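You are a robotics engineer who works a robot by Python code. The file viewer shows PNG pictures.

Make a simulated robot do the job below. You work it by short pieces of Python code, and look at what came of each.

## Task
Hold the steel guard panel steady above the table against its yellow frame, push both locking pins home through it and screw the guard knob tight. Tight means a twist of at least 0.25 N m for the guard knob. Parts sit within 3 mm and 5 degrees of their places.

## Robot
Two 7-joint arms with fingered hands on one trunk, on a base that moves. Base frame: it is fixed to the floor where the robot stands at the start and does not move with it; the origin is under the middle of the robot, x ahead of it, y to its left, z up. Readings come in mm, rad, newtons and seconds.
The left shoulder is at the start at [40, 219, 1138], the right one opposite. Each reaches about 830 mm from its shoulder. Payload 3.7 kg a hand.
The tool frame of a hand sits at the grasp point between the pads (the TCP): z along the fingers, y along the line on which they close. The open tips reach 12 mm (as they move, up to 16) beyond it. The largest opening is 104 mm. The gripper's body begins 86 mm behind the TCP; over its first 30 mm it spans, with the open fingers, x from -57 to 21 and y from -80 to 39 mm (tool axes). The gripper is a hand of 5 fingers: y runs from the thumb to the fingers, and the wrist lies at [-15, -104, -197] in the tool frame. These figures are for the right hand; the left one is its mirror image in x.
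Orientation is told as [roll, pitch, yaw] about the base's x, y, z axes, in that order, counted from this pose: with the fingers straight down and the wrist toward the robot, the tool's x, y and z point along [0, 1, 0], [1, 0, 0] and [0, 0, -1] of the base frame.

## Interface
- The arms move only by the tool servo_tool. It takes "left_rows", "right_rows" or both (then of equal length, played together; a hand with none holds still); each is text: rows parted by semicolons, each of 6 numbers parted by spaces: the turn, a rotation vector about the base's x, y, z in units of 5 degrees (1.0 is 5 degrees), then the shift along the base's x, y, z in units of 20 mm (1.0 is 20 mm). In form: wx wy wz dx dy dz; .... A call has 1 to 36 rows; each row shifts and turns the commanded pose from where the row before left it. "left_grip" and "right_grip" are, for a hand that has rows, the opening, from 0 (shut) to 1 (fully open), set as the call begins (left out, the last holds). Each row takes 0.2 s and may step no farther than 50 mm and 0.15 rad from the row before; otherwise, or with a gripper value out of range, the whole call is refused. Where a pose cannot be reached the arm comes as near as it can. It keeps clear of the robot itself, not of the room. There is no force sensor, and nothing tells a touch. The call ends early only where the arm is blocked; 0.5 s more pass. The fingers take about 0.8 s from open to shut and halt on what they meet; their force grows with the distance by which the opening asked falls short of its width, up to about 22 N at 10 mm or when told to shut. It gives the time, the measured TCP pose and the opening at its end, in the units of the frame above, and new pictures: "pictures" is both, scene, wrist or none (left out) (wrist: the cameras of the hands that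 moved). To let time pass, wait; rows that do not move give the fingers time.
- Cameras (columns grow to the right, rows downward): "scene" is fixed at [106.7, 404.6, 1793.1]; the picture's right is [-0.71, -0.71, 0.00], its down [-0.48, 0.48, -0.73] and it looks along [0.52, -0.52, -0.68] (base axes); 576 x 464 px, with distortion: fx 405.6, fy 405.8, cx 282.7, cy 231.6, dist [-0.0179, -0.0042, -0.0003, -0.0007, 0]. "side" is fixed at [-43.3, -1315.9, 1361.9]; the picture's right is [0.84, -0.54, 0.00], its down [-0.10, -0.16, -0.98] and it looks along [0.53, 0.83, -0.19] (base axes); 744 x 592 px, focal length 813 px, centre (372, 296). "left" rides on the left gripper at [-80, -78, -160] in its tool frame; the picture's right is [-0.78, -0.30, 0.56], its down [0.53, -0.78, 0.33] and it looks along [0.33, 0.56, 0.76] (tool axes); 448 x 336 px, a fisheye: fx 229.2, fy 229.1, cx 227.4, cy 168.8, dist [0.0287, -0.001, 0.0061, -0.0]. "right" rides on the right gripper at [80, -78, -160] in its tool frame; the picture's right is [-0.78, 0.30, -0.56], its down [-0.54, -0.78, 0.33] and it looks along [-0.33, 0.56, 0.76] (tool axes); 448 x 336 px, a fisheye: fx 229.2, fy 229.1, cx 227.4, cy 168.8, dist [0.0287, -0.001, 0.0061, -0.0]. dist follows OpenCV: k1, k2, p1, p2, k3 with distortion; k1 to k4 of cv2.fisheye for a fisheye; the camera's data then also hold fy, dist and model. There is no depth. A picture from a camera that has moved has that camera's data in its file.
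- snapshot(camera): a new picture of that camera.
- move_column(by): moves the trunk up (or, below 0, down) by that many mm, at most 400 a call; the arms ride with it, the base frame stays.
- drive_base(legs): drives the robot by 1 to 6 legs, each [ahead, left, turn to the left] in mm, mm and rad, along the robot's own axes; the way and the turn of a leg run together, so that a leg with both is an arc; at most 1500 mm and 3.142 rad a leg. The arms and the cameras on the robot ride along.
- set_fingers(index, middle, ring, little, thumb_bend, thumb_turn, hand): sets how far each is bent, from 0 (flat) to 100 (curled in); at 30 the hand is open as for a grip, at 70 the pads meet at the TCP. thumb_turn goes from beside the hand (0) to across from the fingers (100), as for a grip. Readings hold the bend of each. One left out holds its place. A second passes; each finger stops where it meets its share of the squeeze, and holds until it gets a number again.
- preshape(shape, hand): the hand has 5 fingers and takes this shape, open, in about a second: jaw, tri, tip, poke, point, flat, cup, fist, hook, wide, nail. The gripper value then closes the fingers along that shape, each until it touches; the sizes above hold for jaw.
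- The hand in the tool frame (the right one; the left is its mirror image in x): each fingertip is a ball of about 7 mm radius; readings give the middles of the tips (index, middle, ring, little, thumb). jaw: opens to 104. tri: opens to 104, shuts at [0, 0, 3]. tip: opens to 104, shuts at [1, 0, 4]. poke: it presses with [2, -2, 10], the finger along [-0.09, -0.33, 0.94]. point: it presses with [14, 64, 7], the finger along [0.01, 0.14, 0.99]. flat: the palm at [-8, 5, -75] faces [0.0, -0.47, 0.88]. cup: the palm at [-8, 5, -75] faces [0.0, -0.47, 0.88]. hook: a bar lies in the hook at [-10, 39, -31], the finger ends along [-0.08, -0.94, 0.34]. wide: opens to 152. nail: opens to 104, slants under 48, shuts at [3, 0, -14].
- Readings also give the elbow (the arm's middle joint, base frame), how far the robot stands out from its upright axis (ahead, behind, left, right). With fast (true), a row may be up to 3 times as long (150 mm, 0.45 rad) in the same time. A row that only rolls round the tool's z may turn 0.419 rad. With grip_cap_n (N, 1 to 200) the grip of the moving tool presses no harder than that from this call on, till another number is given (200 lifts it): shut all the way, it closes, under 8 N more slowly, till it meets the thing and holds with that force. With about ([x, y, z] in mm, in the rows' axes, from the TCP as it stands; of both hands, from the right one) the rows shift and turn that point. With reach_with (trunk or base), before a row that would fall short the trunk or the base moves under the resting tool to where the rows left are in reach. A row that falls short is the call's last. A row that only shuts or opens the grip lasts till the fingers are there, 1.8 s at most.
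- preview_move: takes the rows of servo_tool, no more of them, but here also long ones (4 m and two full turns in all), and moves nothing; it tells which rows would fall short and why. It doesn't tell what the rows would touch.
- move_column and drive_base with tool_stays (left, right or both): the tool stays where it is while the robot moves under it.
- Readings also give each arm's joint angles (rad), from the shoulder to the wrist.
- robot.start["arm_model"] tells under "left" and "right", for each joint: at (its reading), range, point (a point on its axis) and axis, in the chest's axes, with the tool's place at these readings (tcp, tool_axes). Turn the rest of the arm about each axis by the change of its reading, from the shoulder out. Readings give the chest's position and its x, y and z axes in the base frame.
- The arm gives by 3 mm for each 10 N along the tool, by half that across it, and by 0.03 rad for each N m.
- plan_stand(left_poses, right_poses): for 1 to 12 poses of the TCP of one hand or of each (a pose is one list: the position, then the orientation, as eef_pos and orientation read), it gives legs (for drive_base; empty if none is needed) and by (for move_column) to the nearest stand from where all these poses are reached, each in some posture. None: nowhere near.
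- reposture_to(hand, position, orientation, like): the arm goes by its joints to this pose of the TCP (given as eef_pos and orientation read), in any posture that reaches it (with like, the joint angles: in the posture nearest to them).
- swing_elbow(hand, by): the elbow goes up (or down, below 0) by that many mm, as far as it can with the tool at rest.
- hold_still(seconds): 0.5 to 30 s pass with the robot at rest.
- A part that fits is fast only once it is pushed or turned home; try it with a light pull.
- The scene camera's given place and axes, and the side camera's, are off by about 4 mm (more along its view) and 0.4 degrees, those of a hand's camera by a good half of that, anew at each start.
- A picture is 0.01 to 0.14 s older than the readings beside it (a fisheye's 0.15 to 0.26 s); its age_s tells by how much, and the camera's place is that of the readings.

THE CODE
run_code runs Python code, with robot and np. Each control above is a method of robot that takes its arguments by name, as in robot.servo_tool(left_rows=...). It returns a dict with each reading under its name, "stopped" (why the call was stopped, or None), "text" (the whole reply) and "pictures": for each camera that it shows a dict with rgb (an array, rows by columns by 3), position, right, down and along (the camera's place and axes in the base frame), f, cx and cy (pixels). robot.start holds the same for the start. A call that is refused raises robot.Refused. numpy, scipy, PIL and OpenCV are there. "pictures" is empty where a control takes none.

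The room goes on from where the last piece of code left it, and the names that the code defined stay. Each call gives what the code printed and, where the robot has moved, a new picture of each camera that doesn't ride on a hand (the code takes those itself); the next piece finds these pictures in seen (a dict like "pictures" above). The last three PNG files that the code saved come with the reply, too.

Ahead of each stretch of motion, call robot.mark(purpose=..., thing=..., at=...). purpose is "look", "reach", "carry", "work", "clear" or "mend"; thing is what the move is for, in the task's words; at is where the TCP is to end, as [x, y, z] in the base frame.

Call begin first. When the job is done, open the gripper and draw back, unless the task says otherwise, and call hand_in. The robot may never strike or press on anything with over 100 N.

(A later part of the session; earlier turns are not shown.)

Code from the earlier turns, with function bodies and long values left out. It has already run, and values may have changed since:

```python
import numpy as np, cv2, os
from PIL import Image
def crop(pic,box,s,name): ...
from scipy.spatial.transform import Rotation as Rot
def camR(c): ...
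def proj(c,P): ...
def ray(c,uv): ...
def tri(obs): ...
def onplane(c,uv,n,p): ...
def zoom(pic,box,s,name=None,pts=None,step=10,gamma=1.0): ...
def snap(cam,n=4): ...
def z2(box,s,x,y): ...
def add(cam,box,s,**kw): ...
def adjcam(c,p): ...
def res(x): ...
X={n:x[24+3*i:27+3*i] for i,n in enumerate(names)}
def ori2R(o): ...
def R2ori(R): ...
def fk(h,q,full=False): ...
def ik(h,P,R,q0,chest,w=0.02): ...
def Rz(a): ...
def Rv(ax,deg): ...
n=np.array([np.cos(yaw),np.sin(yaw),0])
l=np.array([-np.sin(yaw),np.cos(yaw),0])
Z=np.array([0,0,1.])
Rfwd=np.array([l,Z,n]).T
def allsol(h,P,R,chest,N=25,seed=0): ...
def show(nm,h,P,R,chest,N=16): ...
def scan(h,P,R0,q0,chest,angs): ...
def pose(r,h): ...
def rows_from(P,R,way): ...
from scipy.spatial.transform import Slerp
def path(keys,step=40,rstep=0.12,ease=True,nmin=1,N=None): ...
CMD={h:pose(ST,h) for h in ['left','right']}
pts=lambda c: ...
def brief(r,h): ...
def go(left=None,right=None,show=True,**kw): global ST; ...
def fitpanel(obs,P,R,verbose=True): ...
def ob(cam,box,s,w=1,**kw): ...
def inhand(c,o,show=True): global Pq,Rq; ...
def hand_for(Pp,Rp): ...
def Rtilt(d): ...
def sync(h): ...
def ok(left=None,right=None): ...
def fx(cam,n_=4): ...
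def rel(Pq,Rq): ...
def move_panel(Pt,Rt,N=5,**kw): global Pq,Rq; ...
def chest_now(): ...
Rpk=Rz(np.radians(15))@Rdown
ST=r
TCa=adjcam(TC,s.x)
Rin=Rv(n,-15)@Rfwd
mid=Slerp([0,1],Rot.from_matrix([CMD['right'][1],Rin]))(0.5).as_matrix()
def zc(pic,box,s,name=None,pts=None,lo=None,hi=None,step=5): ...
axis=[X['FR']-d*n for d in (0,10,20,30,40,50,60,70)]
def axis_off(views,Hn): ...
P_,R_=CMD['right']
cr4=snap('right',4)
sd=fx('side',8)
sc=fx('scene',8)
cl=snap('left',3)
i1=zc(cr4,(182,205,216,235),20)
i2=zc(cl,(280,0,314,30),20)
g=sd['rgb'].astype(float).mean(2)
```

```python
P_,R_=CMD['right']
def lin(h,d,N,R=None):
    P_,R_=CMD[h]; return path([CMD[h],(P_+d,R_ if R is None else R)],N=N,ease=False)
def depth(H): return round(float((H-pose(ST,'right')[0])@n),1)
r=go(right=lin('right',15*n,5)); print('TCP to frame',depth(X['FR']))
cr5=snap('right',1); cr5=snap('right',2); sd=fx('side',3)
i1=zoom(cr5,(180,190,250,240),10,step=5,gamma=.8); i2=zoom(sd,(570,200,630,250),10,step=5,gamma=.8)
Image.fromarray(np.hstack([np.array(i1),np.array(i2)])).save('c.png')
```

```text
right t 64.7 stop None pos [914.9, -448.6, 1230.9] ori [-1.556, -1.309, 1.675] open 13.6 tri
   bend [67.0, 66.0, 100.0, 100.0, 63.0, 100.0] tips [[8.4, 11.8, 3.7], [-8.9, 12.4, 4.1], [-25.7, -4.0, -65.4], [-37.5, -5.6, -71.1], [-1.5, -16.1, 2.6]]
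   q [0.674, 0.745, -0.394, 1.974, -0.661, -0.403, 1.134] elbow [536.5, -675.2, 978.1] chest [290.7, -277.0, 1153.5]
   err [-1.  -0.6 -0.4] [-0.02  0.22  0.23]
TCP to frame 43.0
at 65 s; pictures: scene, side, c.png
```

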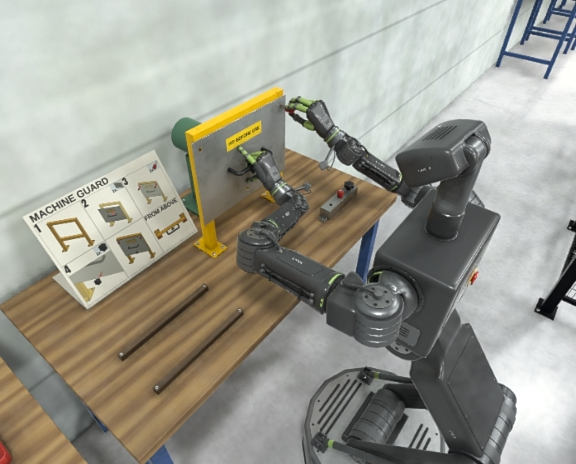

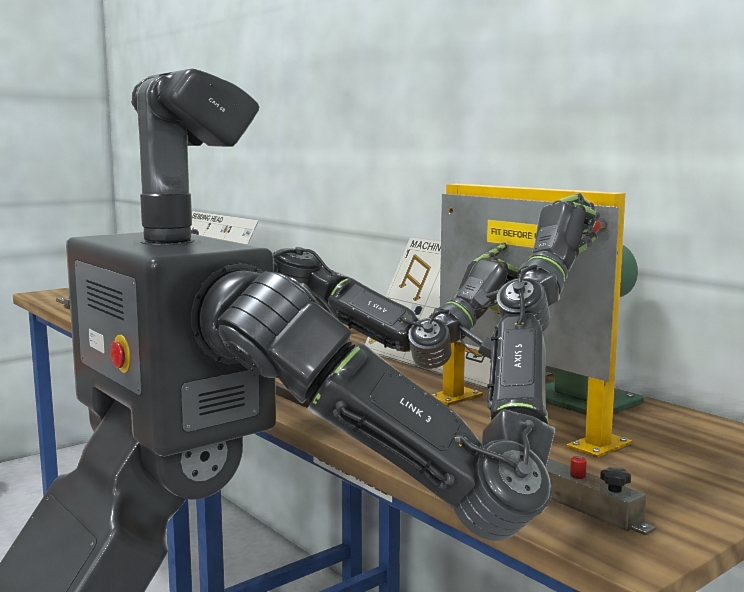

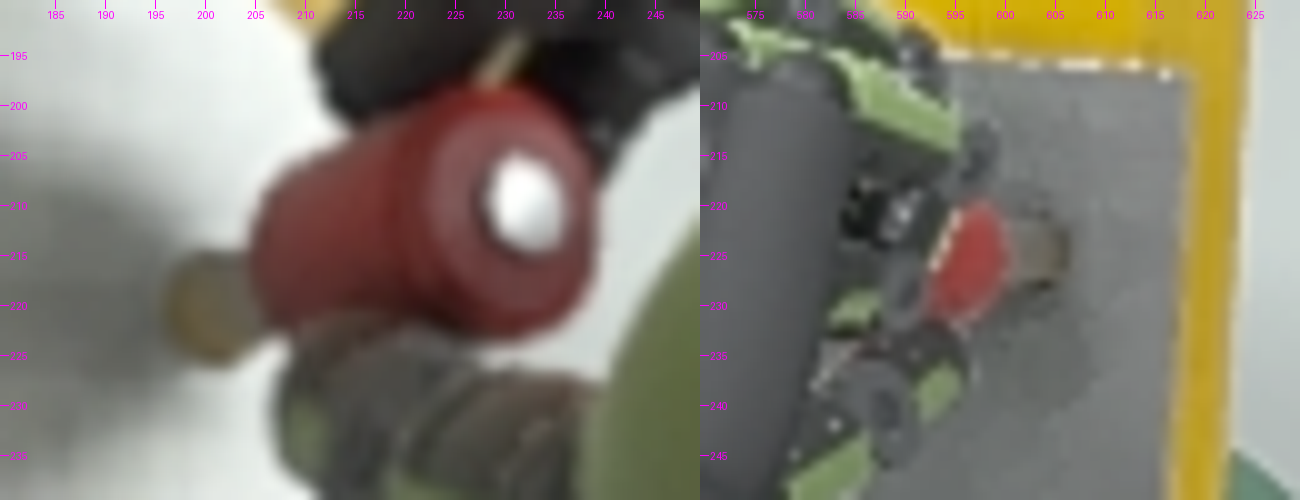

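```python
r=go(right=lin('right',25.5*n,7)); print('TCP to frame',depth(X['FR']))
def look_pin(name='c.png'):
    global cr5,sd,cl,sc
    cr5=snap('right',1); cr5=snap('right',2); sd=fx('side',3); cl=snap('left',2)
    i1=zoom(cr5,(190,190,250,240),10,step=5,gamma=.8); i2=zoom(sd,(580,200,630,250),10,step=5,gamma=.8); i3=zoom(cl,(275,0,325,50),10,step=5,gamma=.8)
    Image.fromarray(np.hstack([np.array(i1),np.array(i2),np.array(i3)])).save(name)
look_pin()
```

```text
right t 66.4 stop None pos [935.1, -445.1, 1231.6] ori [-1.554, -1.309, 1.675] open 13.3 tri
   bend [68.0, 67.0, 100.0, 100.0, 63.0, 100.0] tips [[7.8, 11.1, 2.6], [-10.6, 10.5, 4.0], [-25.7, -4.0, -65.4], [-37.5, -5.6, -71.1], [-1.5, -16.1, 2.6]]
   q [0.717, 0.686, -0.401, 1.878, -0.686, -0.349, 1.129] elbow [549.2, -661.5, 979.4] chest [288.2, -277.4, 1153.6]
   err [-6.1  0.   0.3] [-0.03  0.25  0.34]
TCP to frame 22.6
at 66 s; pictures: scene, side, c.png
```

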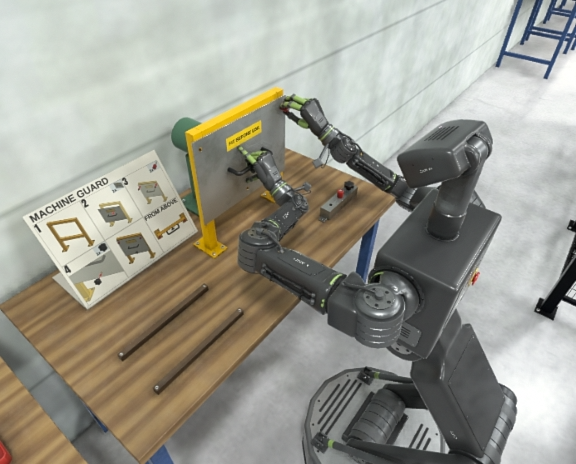

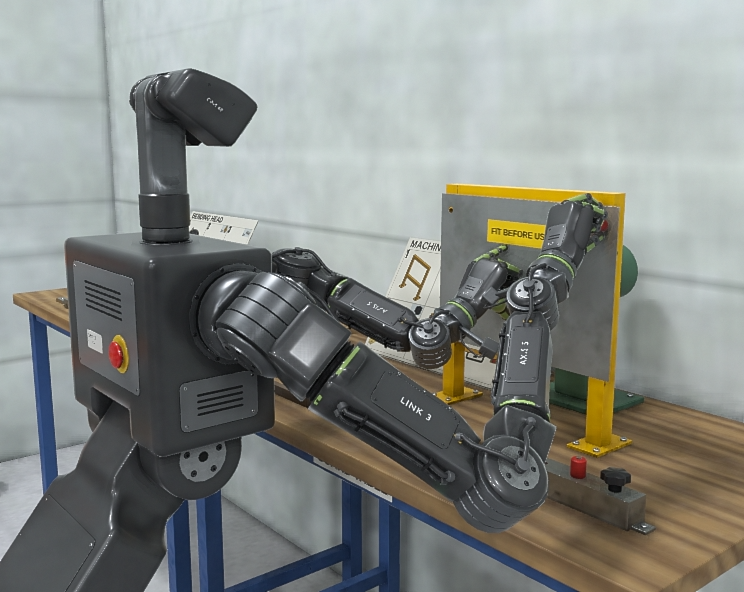

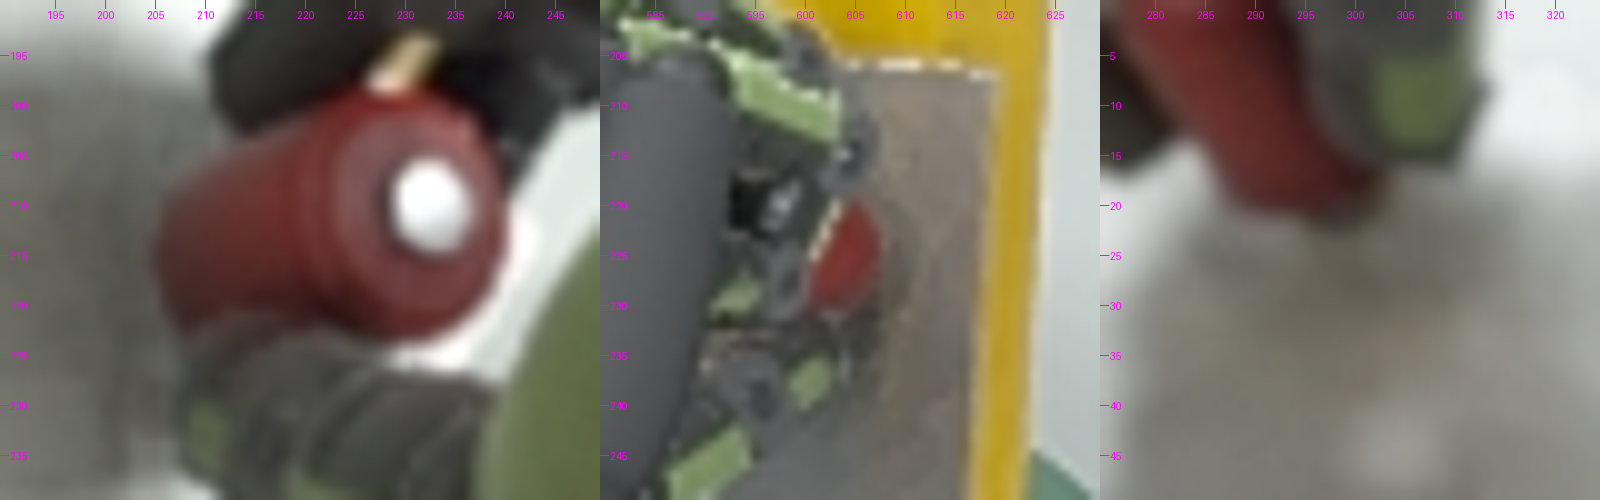

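```python
r=go(right=lin('right',4*n,3)); print('TCP to frame',depth(X['FR'])); brief(r,'left')
look_pin()
```

```text
right t 67.3 stop None pos [939.4, -445.2, 1232.1] ori [-1.557, -1.309, 1.679] open 13.3 tri
   bend [68.0, 67.0, 100.0, 100.0, 63.0, 100.0] tips [[7.8, 11.1, 2.6], [-10.6, 10.5, 4.0], [-25.7, -4.0, -65.4], [-37.5, -5.6, -71.1], [-1.5, -16.1, 2.6]]
   q [0.724, 0.674, -0.4, 1.862, -0.693, -0.339, 1.129] elbow [554.5, -656.4, 979.2] chest [288.1, -277.6, 1153.6]
   err [-5.8 -0.5  0.8] [-0.02  0.2   0.4 ]
TCP to frame 18.3
left t 67.3 stop None pos [942.9, -281.8, 1119.4] ori [0.773, -1.433, -0.626] open 59.3 fingers
   bend [96.0, 97.0, 92.0, 37.0, 9.0, 100.0] tips [[-5.0, -16.5, -51.4], [9.4, -17.2, -52.0], [21.6, -23.8, -46.9], [41.8, 51.1, -15.8], [2.4, -74.8, -5.4]]
   q [1.485, 0.016, -1.847, 1.323, -0.618, -1.496, 1.852] elbow [617.9, -30.6, 1122.9] chest [288.1, -277.6, 1153.6]
   err [-2.8 -1.   2. ] [ 0.14  0.12 -0.11]
at 67 s; pictures: scene, side, c.png
```

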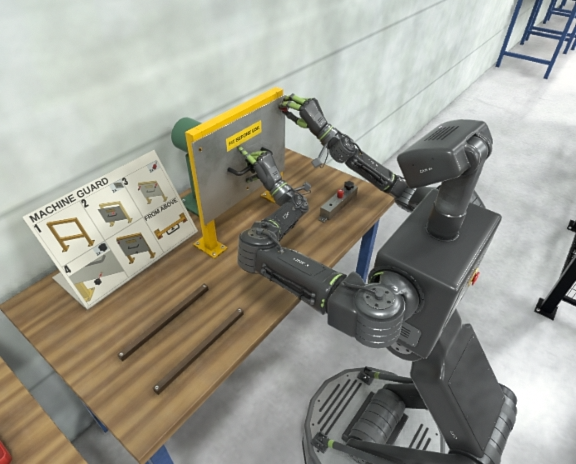

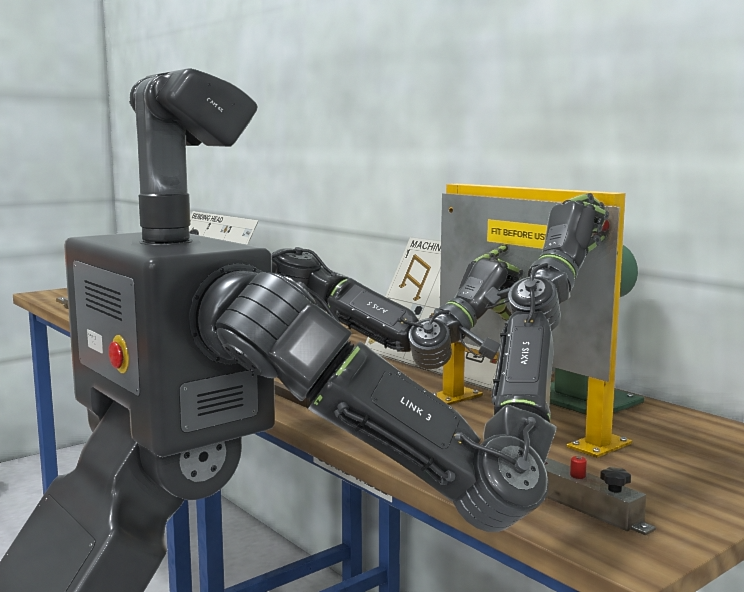

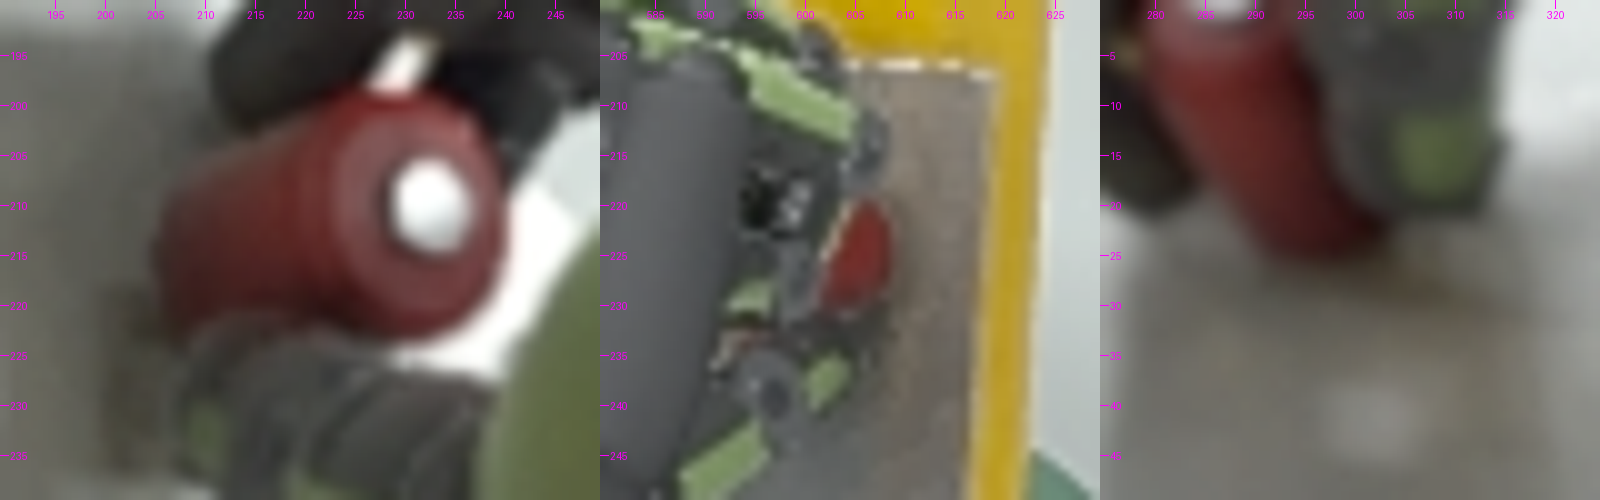

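```python
r=go(right=lin('right',3.5*n,3)); print('TCP to frame',depth(X['FR']))
look_pin()
```

```text
right t 68.2 stop None pos [939.9, -445.0, 1232.5] ori [-1.557, -1.31, 1.682] open 13.3 tri
   bend [69.0, 68.0, 100.0, 100.0, 62.0, 100.0] tips [[7.8, 11.1, 2.6], [-10.4, 11.4, 2.6], [-25.7, -4.0, -65.4], [-37.5, -5.6, -71.1], [-0.9, -16.8, 2.7]]
   q [0.728, 0.668, -0.401, 1.854, -0.695, -0.333, 1.127] elbow [553.4, -656.7, 975.4] chest [286.0, -278.6, 1153.2]
   err [-8.7 -0.7  1.2] [0.03 0.21 0.58]
TCP to frame 17.8
at 68 s; pictures: scene, side, c.png
```

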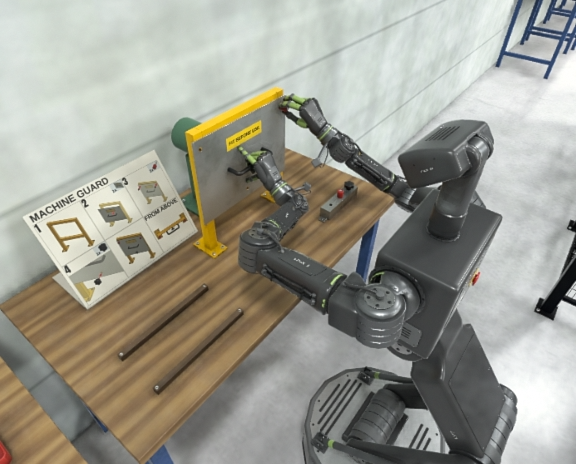

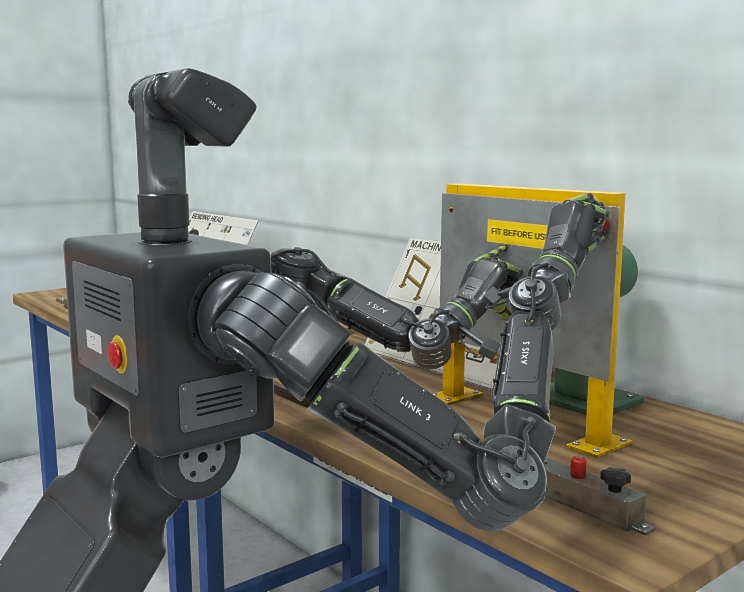

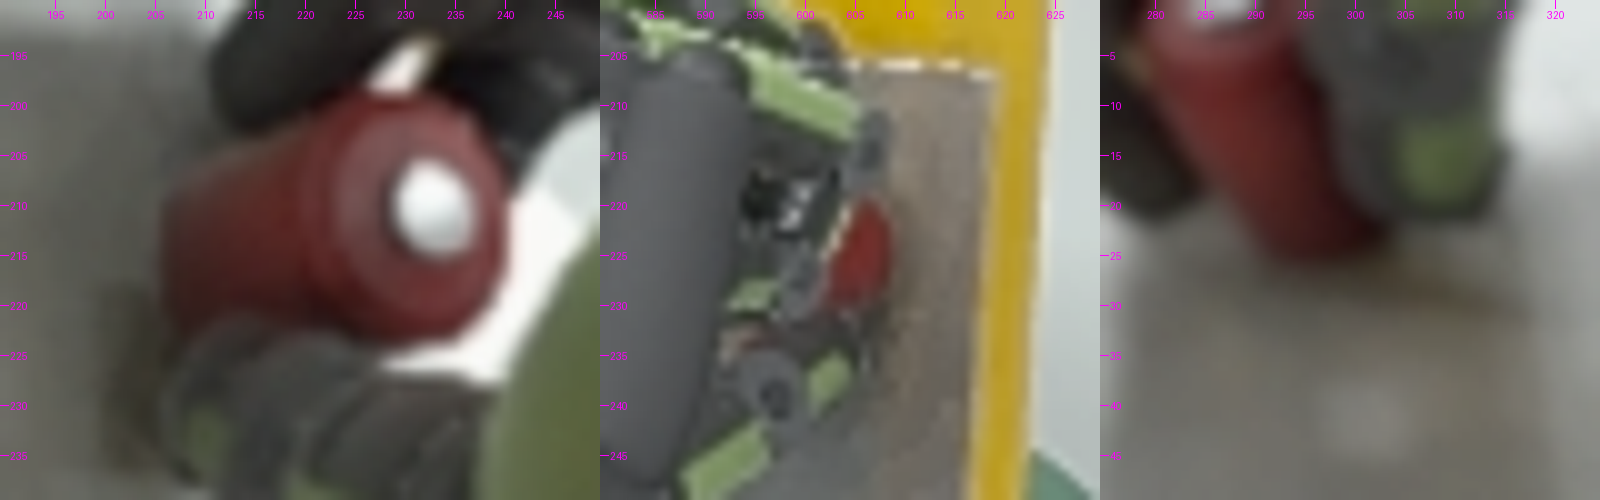

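```python
robot.mark(purpose='clear',thing='first locking pin',at=list((X['FR']-70*n).round(0)))
r=go(right=lin('right',-10*n,3)); print('TCP to frame',depth(X['FR']))
r=go(right=[CMD['right']],right_grip=0.45,show=False)
P2=np.array([780.3,-576.2,915.5])
k0=(X['FR']-72*n+Z*1,Rin)
w=path([CMD['right'],k0],N=4,ease=False)+path([k0,(np.array([825,-540,1120.]),mid),(P2+np.array([0,0,75]),Rpk),(P2+Z*30,Rpk)],step=32,rstep=0.115); print(len(w))
robot.mark(purpose='reach',thing='second locking pin',at=list(P2.round(0)))
if ok(right=w):
    r=go(right=w); brief(r,'left')
    cr=snap('right',1); cr=snap('right',3); sd=fx('side'); cl=snap('left',2)
    zoom(cr,(180,160,280,270),8,'a.png',step=5,gamma=.8,pts=proj(TCa,[(0,1.2,z) for z in (21,30,40,48)]+ST['right_fingertips']))
    i1=zoom(sd,(435,190,475,240),12,step=5,gamma=.8);i2=zoom(sd,(580,200,630,250),12,step=5,gamma=.8,pts=proj(sd,[X['FR']-d*n for d in (1.5,27.5,29)])); i3=zoom(cl,(270,0,320,50),12,step=5,gamma=.8)
    Image.fromarray(np.hstack([np.array(i1),np.array(i2),np.array(i3)])).save('c.png')
```

```text
right t 69.1 stop None pos [939.6, -445.1, 1229.8] ori [-1.55, -1.31, 1.669] open 12.8 tri
   bend [68.0, 67.0, 100.0, 100.0, 62.0, 100.0] tips [[7.8, 11.1, 2.6], [-9.2, 11.0, 4.2], [-25.7, -4.0, -65.4], [-37.5, -5.6, -71.1], [-1.1, -15.5, 3.4]]
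   q [0.719, 0.681, -0.398, 1.876, -0.682, -0.347, 1.122] elbow [552.0, -662.6, 980.2] chest [289.9, -277.0, 1152.8]
   err [ 0.9  0.3 -1.5] [0.02 0.31 0.22]
TCP to frame 18.1
22
right t 75.4 stop None pos [780.9, -577.6, 947.4] ori [0.005, -0.001, 0.38] open 47.3 tri
   bend [52.0, 52.0, 95.0, 96.0, 52.0, 100.0] tips [[8.0, 30.3, 3.9], [-9.1, 31.2, 4.0], [-25.3, -7.0, -55.0], [-35.9, -9.1, -61.9], [0.0, -31.0, 2.7]]
   q [0.565, 1.349, -0.476, 2.007, 1.264, -1.114, 0.297] elbow [448.3, -787.5, 1100.7] chest [290.3, -277.0, 1155.5]
   err [ 0.6 -1.4  1.9] [0.29 0.05 0.21]
left t 75.4 stop None pos [943.0, -281.7, 1119.3] ori [0.77, -1.436, -0.623] open 59.3 fingers
   bend [96.0, 97.0, 92.0, 37.0, 9.0, 100.0] tips [[-5.7, -16.0, -50.2], [9.4, -16.9, -51.3], [21.6, -23.8, -46.9], [41.8, 51.1, -15.8], [2.4, -74.8, -5.4]]
   q [1.482, 0.016, -1.848, 1.33, -0.621, -1.504, 1.85] elbow [614.1, -29.7, 1121.0] chest [290.3, -277.0, 1155.5]
   err [-2.7 -0.9  1.9] [ 0.02 -0.01 -0.11]
at 75 s; pictures: scene, side, a.png, c.png
```

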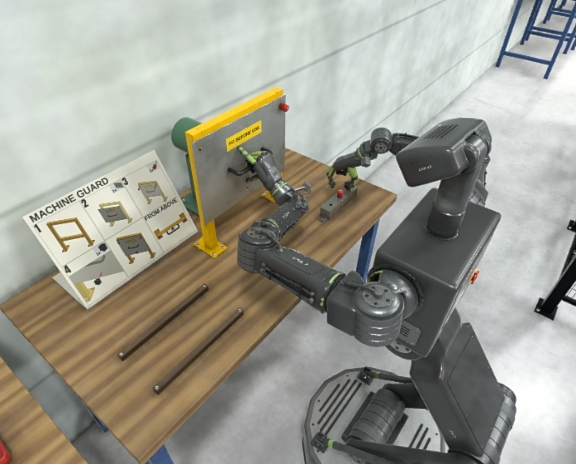

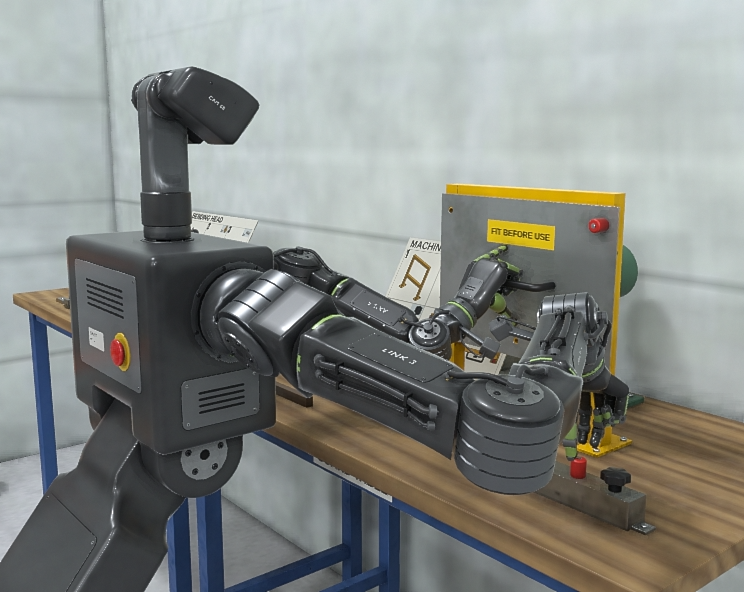

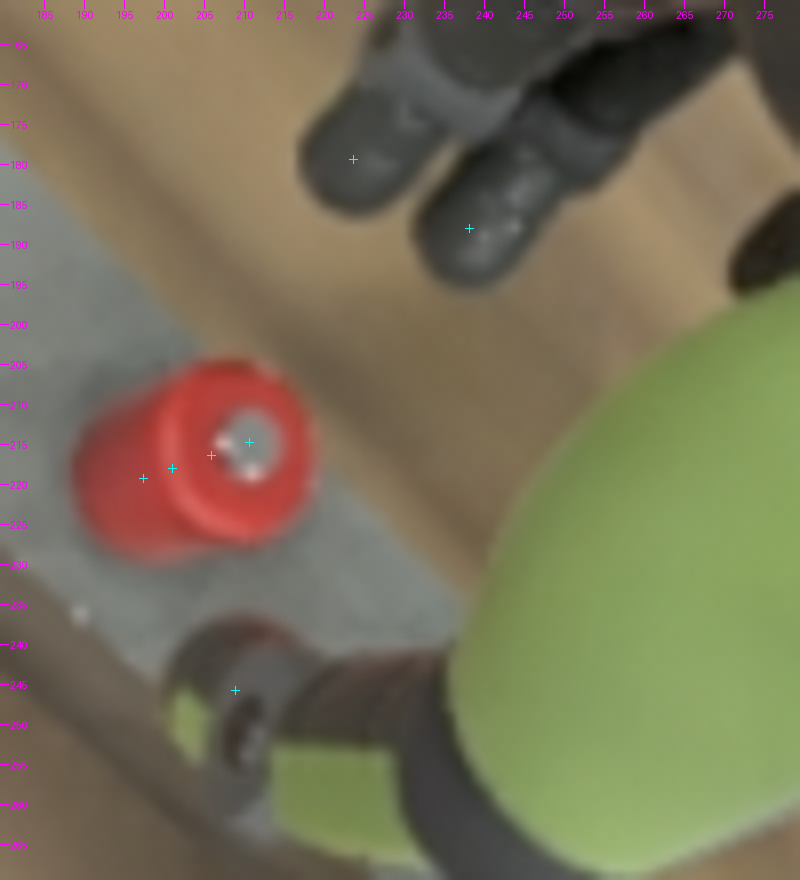

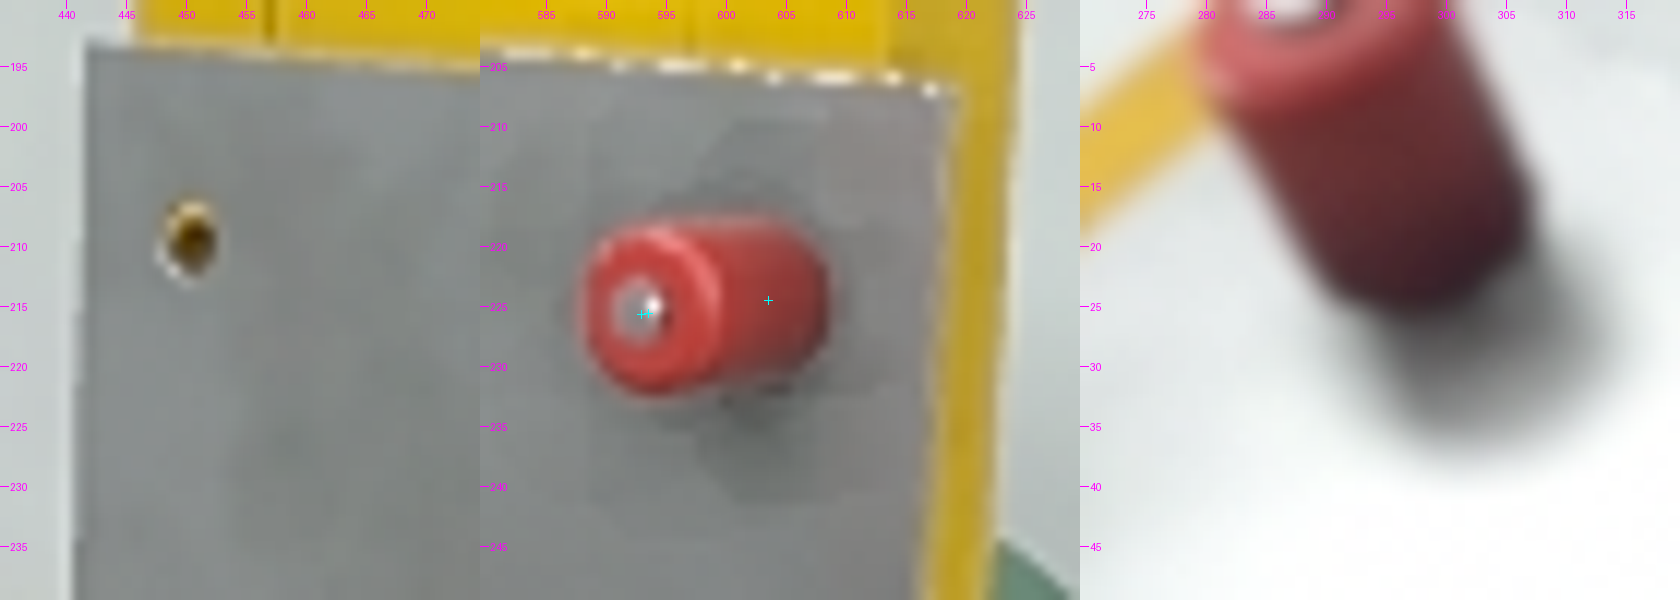

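```python
r=go(right=path([CMD['right'],(CMD['right'][0]-Z*30.5,Rpk)],N=5))
r=go(right=[CMD['right']],right_grip=0)
robot.mark(purpose='carry',thing='second locking pin',at=list((X['FL']-20*n).round(0)))
if 11<r['right_opening']<18:
    r=go(right=path([CMD['right'],(CMD['right'][0]+Z*62,Rpk)],N=6))
    cr3=snap('right',1); cr3=snap('right',3)
    zoom(cr3,(170,160,270,270),8,'b.png',step=5,gamma=.8,pts=proj(TCa,[(0,0,z) for z in (-9,0,10,18,30,40,50)]))
def segd(p1,p2,q1,q2):
    t=np.linspace(0,1,15)[:,None]; A=p1+t*(p2-p1); B=q1+t*(q2-q1)
    return np.min(np.linalg.norm(A[:,None]-B[None],axis=2))
def caps(h,q,ch):
    P_,R_,pt,_=fk(h,q,True); pt=pt@ch[1].T+ch[0]; P_=ch[1]@P_+ch[0]; R_=ch[1]@R_; s=1 if h=='right' else -1
    T=lambda x,y,z:P_+R_@np.array([s*x,y,z])
    return {'up':(pt[1],pt[3],62),'fore':(pt[3],pt[5],50),'hand':(pt[5],T(-15,10,-70),45),'cam':(T(80,-78,-160),pt[5],24),'fing':(T(-10,20,-60),T(0,0,0),32)}
def clear(way,h='right',o='left',q=None,qo=None,every=2):
    ch=chest_now(); q=np.array(ST[h+'_joint angles']) if q is None else q; co=caps(o,np.array(ST[o+'_joint angles']) if qo is None else qo,ch)
    for i,(P_,R_) in enumerate(way):
        q,ep,er=ik(h,P_,R_,q,ch); ca=caps(h,q,ch)
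        d=min((segd(a[0],a[1],b[0],b[1])-a[2]-b[2],ka,kb) for ka,a in ca.items() for kb,b in co.items())
        if i%every==0 or i==len(way)-1: print(i,P_.round(0),q.round(2),'el',ca['fore'][0].round(0),round(d[0]),d[1:],round(ep,1))
    return q
RinL=Rv(n,-115)@Rfwd; PinL=X['FL']-68*n
mid=Slerp([0,1],Rot.from_matrix([Rpk,Rv(n,-45)@Rfwd]))(0.5).as_matrix()
wL=path([CMD['right'],(np.array([835,-520,1140.]),mid),(np.array([865,-390,1262.]),Rv(n,-55)@Rfwd),(np.array([855,-235,1262.]),Rv(n,-98)@Rfwd),(PinL,RinL)],step=34,rstep=0.125); print(len(wL))
ext=path([(PinL,RinL),(PinL+58*n,RinL)],N=3)
clear(wL+ext); print(ok(right=wL+ext))
```

```text
right t 76.8 stop None pos [779.7, -575.6, 915.8] ori [0.005, -0.001, 0.38] open 47.3 tri
   bend [52.0, 52.0, 95.0, 96.0, 52.0, 100.0] tips [[8.0, 30.3, 3.9], [-9.1, 31.2, 4.0], [-25.3, -7.0, -55.0], [-35.9, -9.1, -61.9], [0.0, -31.0, 2.7]]
   q [0.525, 1.353, -0.536, 2.0, 1.213, -1.025, 0.312] elbow [439.1, -787.7, 1099.5] chest [290.2, -277.0, 1155.2]
   err [-0.6  0.6  0.8] [0.29 0.05 0.21]
right t 78.7 stop None pos [779.7, -575.7, 915.9] ori [0.005, -0.001, 0.38] open 15.6 tri
   bend [65.0, 66.0, 96.0, 97.0, 63.0, 100.0] tips [[7.7, 13.4, 3.1], [-7.3, 12.3, 4.0], [-25.1, -7.4, -56.3], [-36.1, -7.8, -62.8], [1.2, -16.1, 2.6]]
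   q [0.525, 1.353, -0.536, 2.0, 1.213, -1.025, 0.312] elbow [439.1, -787.7, 1099.5] chest [290.3, -277.0, 1155.2]
   err [-0.6  0.5  0.9] [0.29 0.05 0.21]
right t 80.6 stop None pos [779.4, -576.9, 978.8] ori [0.005, -0.001, 0.38] open 14.4 tri
   bend [65.0, 66.0, 100.0, 100.0, 63.0, 100.0] tips [[9.8, 12.8, 2.8], [-9.1, 11.9, 4.0], [-24.5, -3.5, -65.0], [-37.2, -4.5, -71.7], [1.4, -15.1, 2.8]]
   q [0.67, 1.346, -0.473, 2.005, 1.316, -1.208, 0.291] elbow [448.8, -786.2, 1104.4] chest [290.2, -277.0, 1155.2]
   err [-0.9 -0.7  1.8] [0.29 0.05 0.21]
26
0 [ 784. -575.  987.] [ 0.67  1.35 -0.47  2.02  1.3  -1.18  0.29] el [ 451. -787. 1106.] 139 ('hand', 'cam') 0.0
2 [ 800. -565. 1033.] [ 0.69  1.38 -0.42  2.09  1.22 -1.1   0.28] el [ 448. -790. 1113.] 132 ('fing', 'cam') 0.0
4 [ 817. -548. 1082.] [ 0.71  1.37 -0.38  2.15  1.1  -1.    0.28] el [ 449. -789. 1114.] 120 ('fing', 'cam') 0.0
6 [ 831. -528. 1126.] [ 0.72  1.33 -0.35  2.2   0.94 -0.9   0.27] el [ 457. -786. 1106.] 117 ('fing', 'cam') 0.0
8 [ 842. -503. 1168.] [ 0.76  1.25 -0.35  2.22  0.78 -0.82  0.2 ] el [ 475. -776. 1091.] 124 ('fing', 'cam') 0.0
10 [ 853. -470. 1212.] [ 0.86  1.13 -0.41  2.21  0.66 -0.75  0.08] el [ 505. -757. 1076.] 131 ('fing', 'hand') 0.0
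12 [ 862. -431. 1247.] [ 0.93  1.01 -0.47  2.18  0.54 -0.64 -0.06] el [ 535. -734. 1064.] 113 ('fing', 'hand') 0.0
14 [ 865. -390. 1262.] [ 0.93  0.91 -0.53  2.13  0.39 -0.46 -0.18] el [ 554. -711. 1047.] 91 ('cam', 'cam') 0.0
16 [ 863. -345. 1262.] [ 1.17  0.88 -0.76  2.11  0.51 -0.58 -0.39] el [ 581. -700. 1085.] 65 ('fing', 'hand') 0.0
18 [ 859. -295. 1262.] [ 1.37  0.77 -0.93  2.08  0.61 -0.75 -0.58] el [ 613. -671. 1120.] 49 ('fing', 'hand') 0.0
20 [ 855. -241. 1262.] [ 1.55  0.62 -1.07  2.    0.68 -0.91 -0.74] el [ 641. -626. 1157.] 53 ('fing', 'hand') 0.0
22 [ 853. -182. 1253.] [ 1.64  0.43 -1.17  1.88  0.67 -1.02 -0.81] el [ 661. -570. 1181.] 73 ('fing', 'hand') 0.0
24 [ 851. -124. 1233.] [ 1.68  0.25 -1.26  1.75  0.65 -1.08 -0.85] el [ 669. -514. 1195.] 60 ('cam', 'fore') 0.0
26 [ 870. -110. 1229.] [ 1.69  0.21 -1.28  1.64  0.66 -1.03 -0.9 ] el [ 670. -499. 1196.] 57 ('cam', 'fore') 0.0
28 [ 909. -106. 1229.] [ 1.68  0.18 -1.29  1.49  0.7  -0.92 -1.  ] el [ 670. -490. 1196.] 51 ('cam', 'hand') 0.0
True
at 81 s; pictures: scene, side, b.png
```

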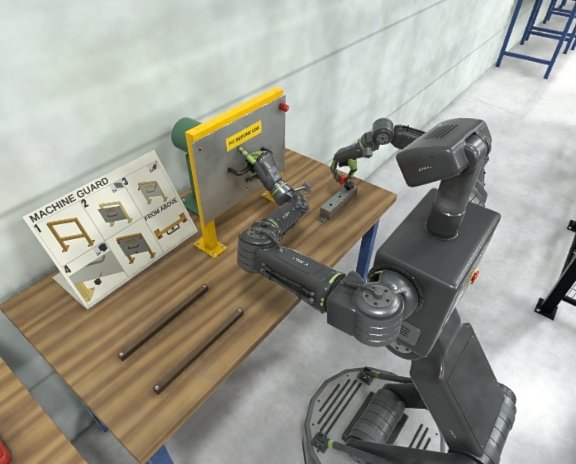

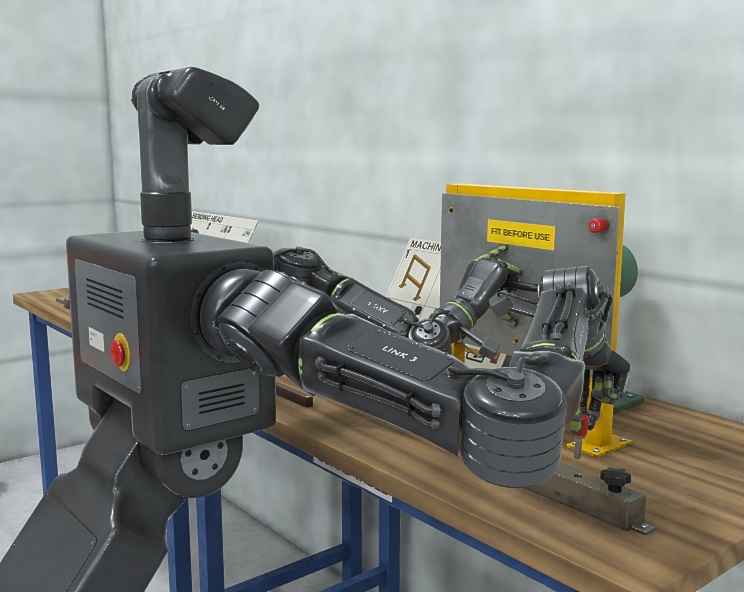

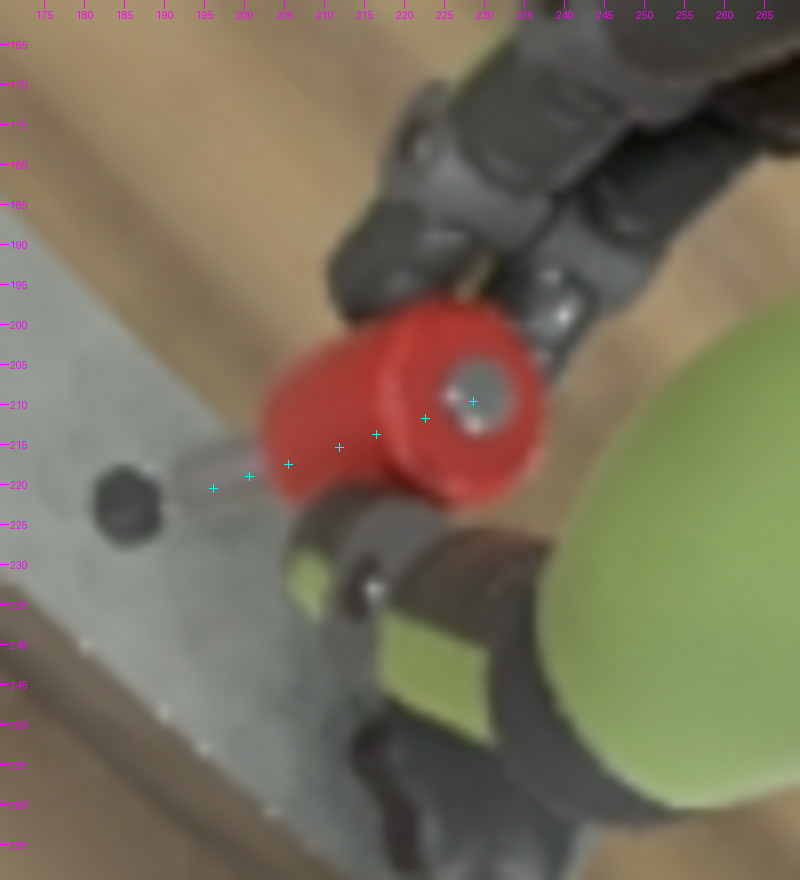

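```python
wL=path([CMD['right'],(np.array([822,-520,1140.]),mid),(np.array([848,-390,1264.]),Rv(n,-55)@Rfwd),(np.array([848,-235,1264.]),Rv(n,-98)@Rfwd),(PinL,RinL)],step=34,rstep=0.125)
if ok(right=wL):
    r=go(right=wL); brief(r,'left')
    cr6=snap('right',1); cr6=snap('right',4); sd=fx('side',8); sc=fx('scene',8)
    axisL=[X['FL']-d*n for d in (0,10,20,30,40,50,60,70)]
    zoom(cr6,(175,185,250,245),14,'a.png',step=5,gamma=.8,pts=proj(TCa,[(0,0,z) for z in (-9,18,50,66.5)]))
    zc(sc,(192,138,228,168),26,'b.png',proj(sc,axisL))
    zc(sd,(422,195,460,225),26,'c.png',proj(sd,axisL))
```

```text
right t 86.9 stop None pos [850.4, -113.1, 1231.0] ori [-1.57, 0.432, 1.682] open 12.3 tri
   bend [65.0, 67.0, 100.0, 100.0, 64.0, 100.0] tips [[9.8, 12.8, 2.8], [-8.9, 10.9, 3.8], [-24.5, -3.5, -65.0], [-37.2, -4.5, -71.7], [1.4, -15.1, 2.8]]
   q [1.714, 0.222, -1.292, 1.719, 0.66, -1.077, -0.84] elbow [664.1, -500.8, 1206.0] chest [291.3, -275.0, 1155.8]
   err [-0.7 -0.5  1.7] [ 0.24  0.07 -0.21]
left t 86.9 stop None pos [943.0, -281.3, 1119.2] ori [0.771, -1.435, -0.621] open 59.3 fingers
   bend [96.0, 96.0, 92.0, 38.0, 9.0, 100.0] tips [[-5.7, -16.0, -50.2], [9.4, -16.9, -51.3], [21.6, -23.8, -46.9], [42.3, 50.5, -15.3], [2.4, -74.8, -5.4]]
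   q [1.484, 0.012, -1.848, 1.33, -0.621, -1.506, 1.847] elbow [615.1, -29.5, 1122.5] chest [291.3, -275.0, 1155.8]
   err [-2.7 -0.5  1.8] [0.06 0.04 0.06]
at 87 s; pictures: scene, side, a.png, b.png, c.png
```

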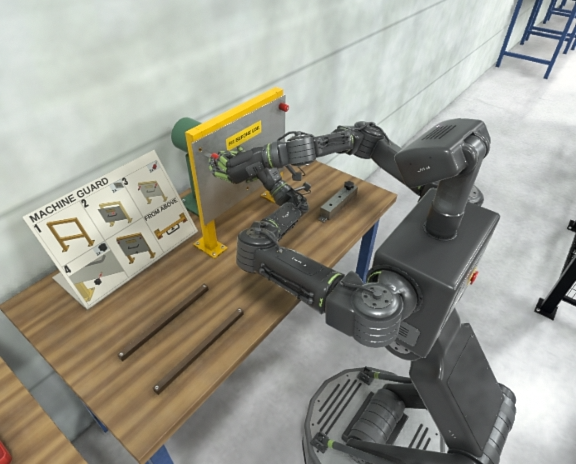

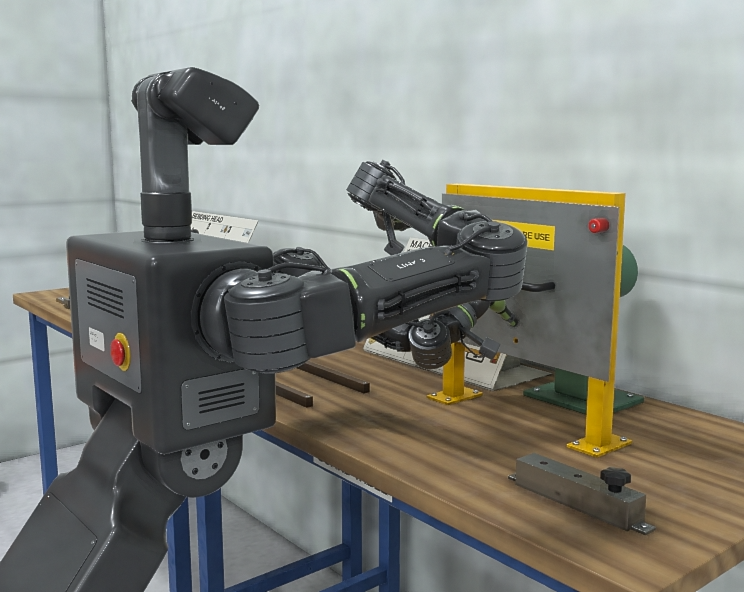

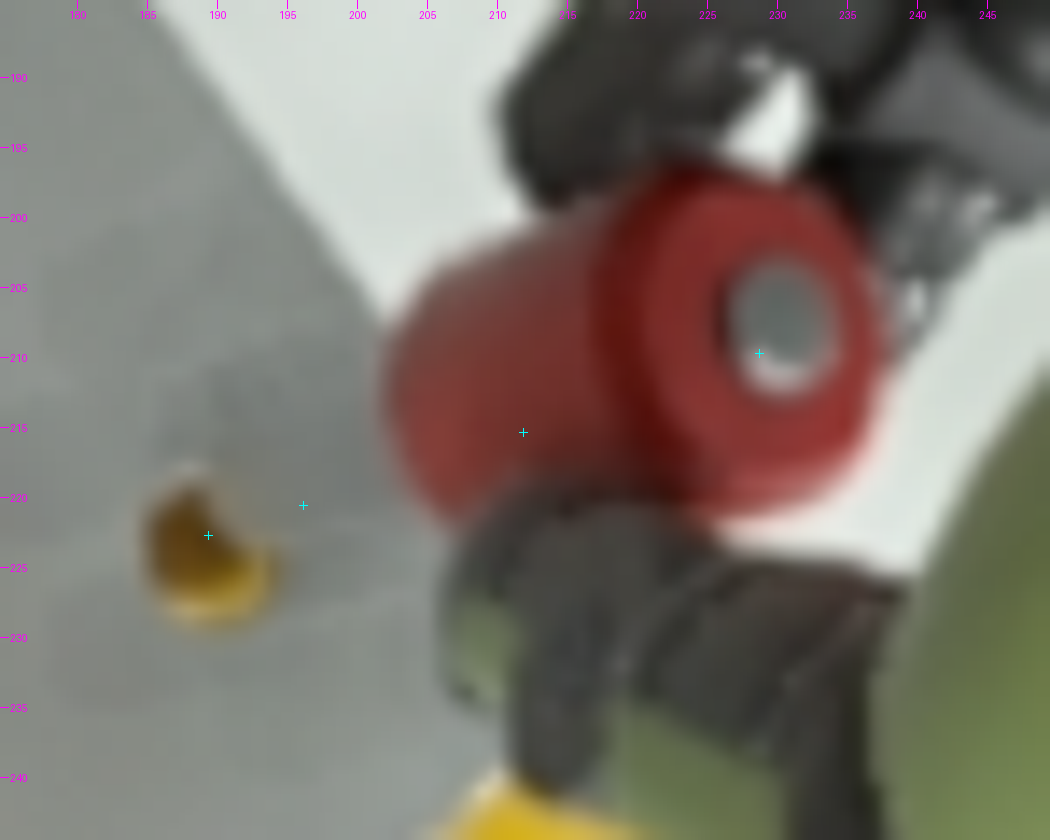

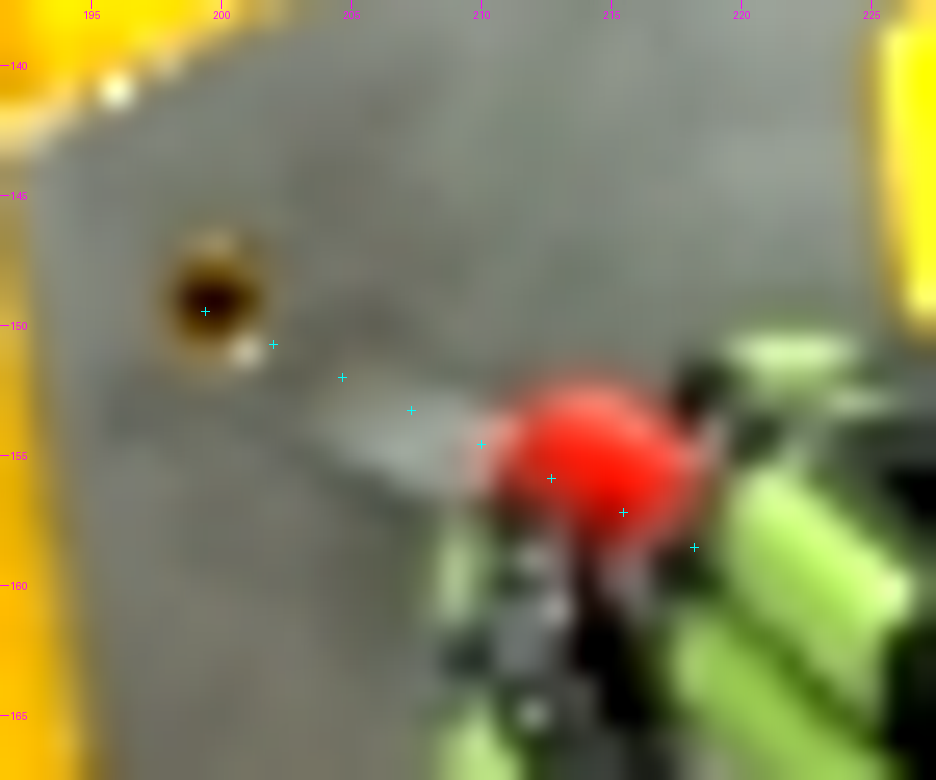

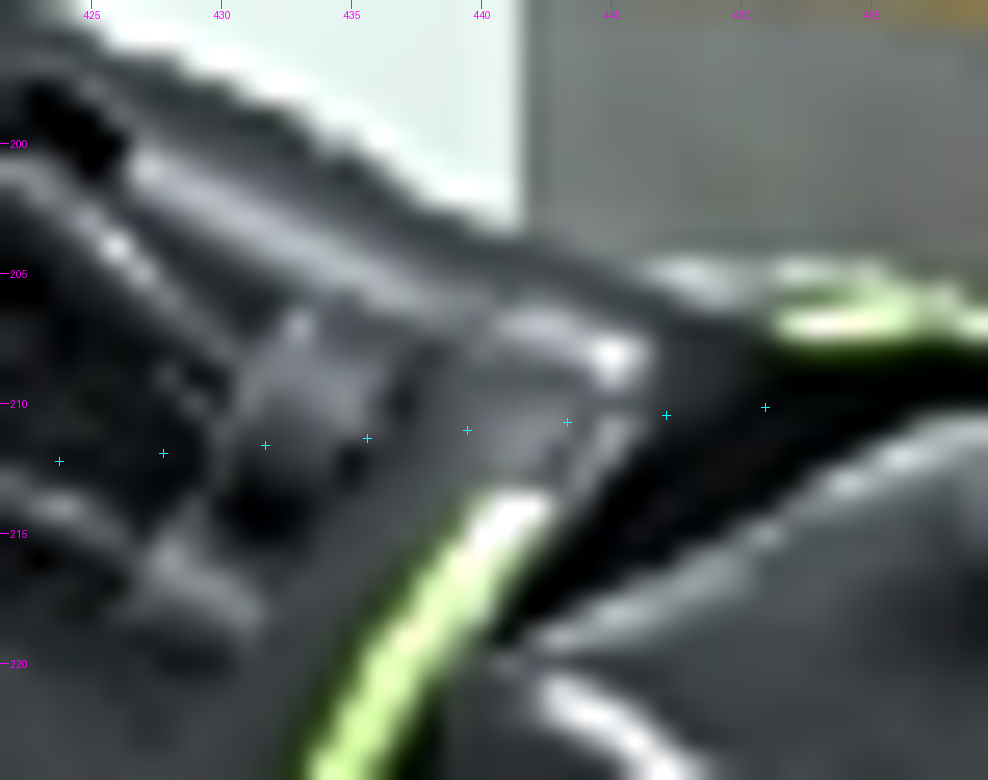

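```python
cr6=snap('right',12)
i1=zc(cr6,(180,205,212,235),24,lo=85,hi=135); i2=zc(cr4,(180,205,212,235),24)
Image.fromarray(np.hstack([np.array(i1),np.array(i2)])).save('a.png')
i1=zoom(cr6,(196,190,246,230),16,step=5,gamma=.7); i2=zoom(cr4,(196,190,246,230),16,step=5,gamma=.7)
Image.fromarray(np.hstack([np.array(i1),np.array(i2)])).save('b.png')
sc=fx('scene',12); zc(sc,(194,142,224,166),32,'c.png',proj(sc,axisL),lo=90,hi=150)
```

```text
at 87 s; pictures: a.png, b.png, c.png
```

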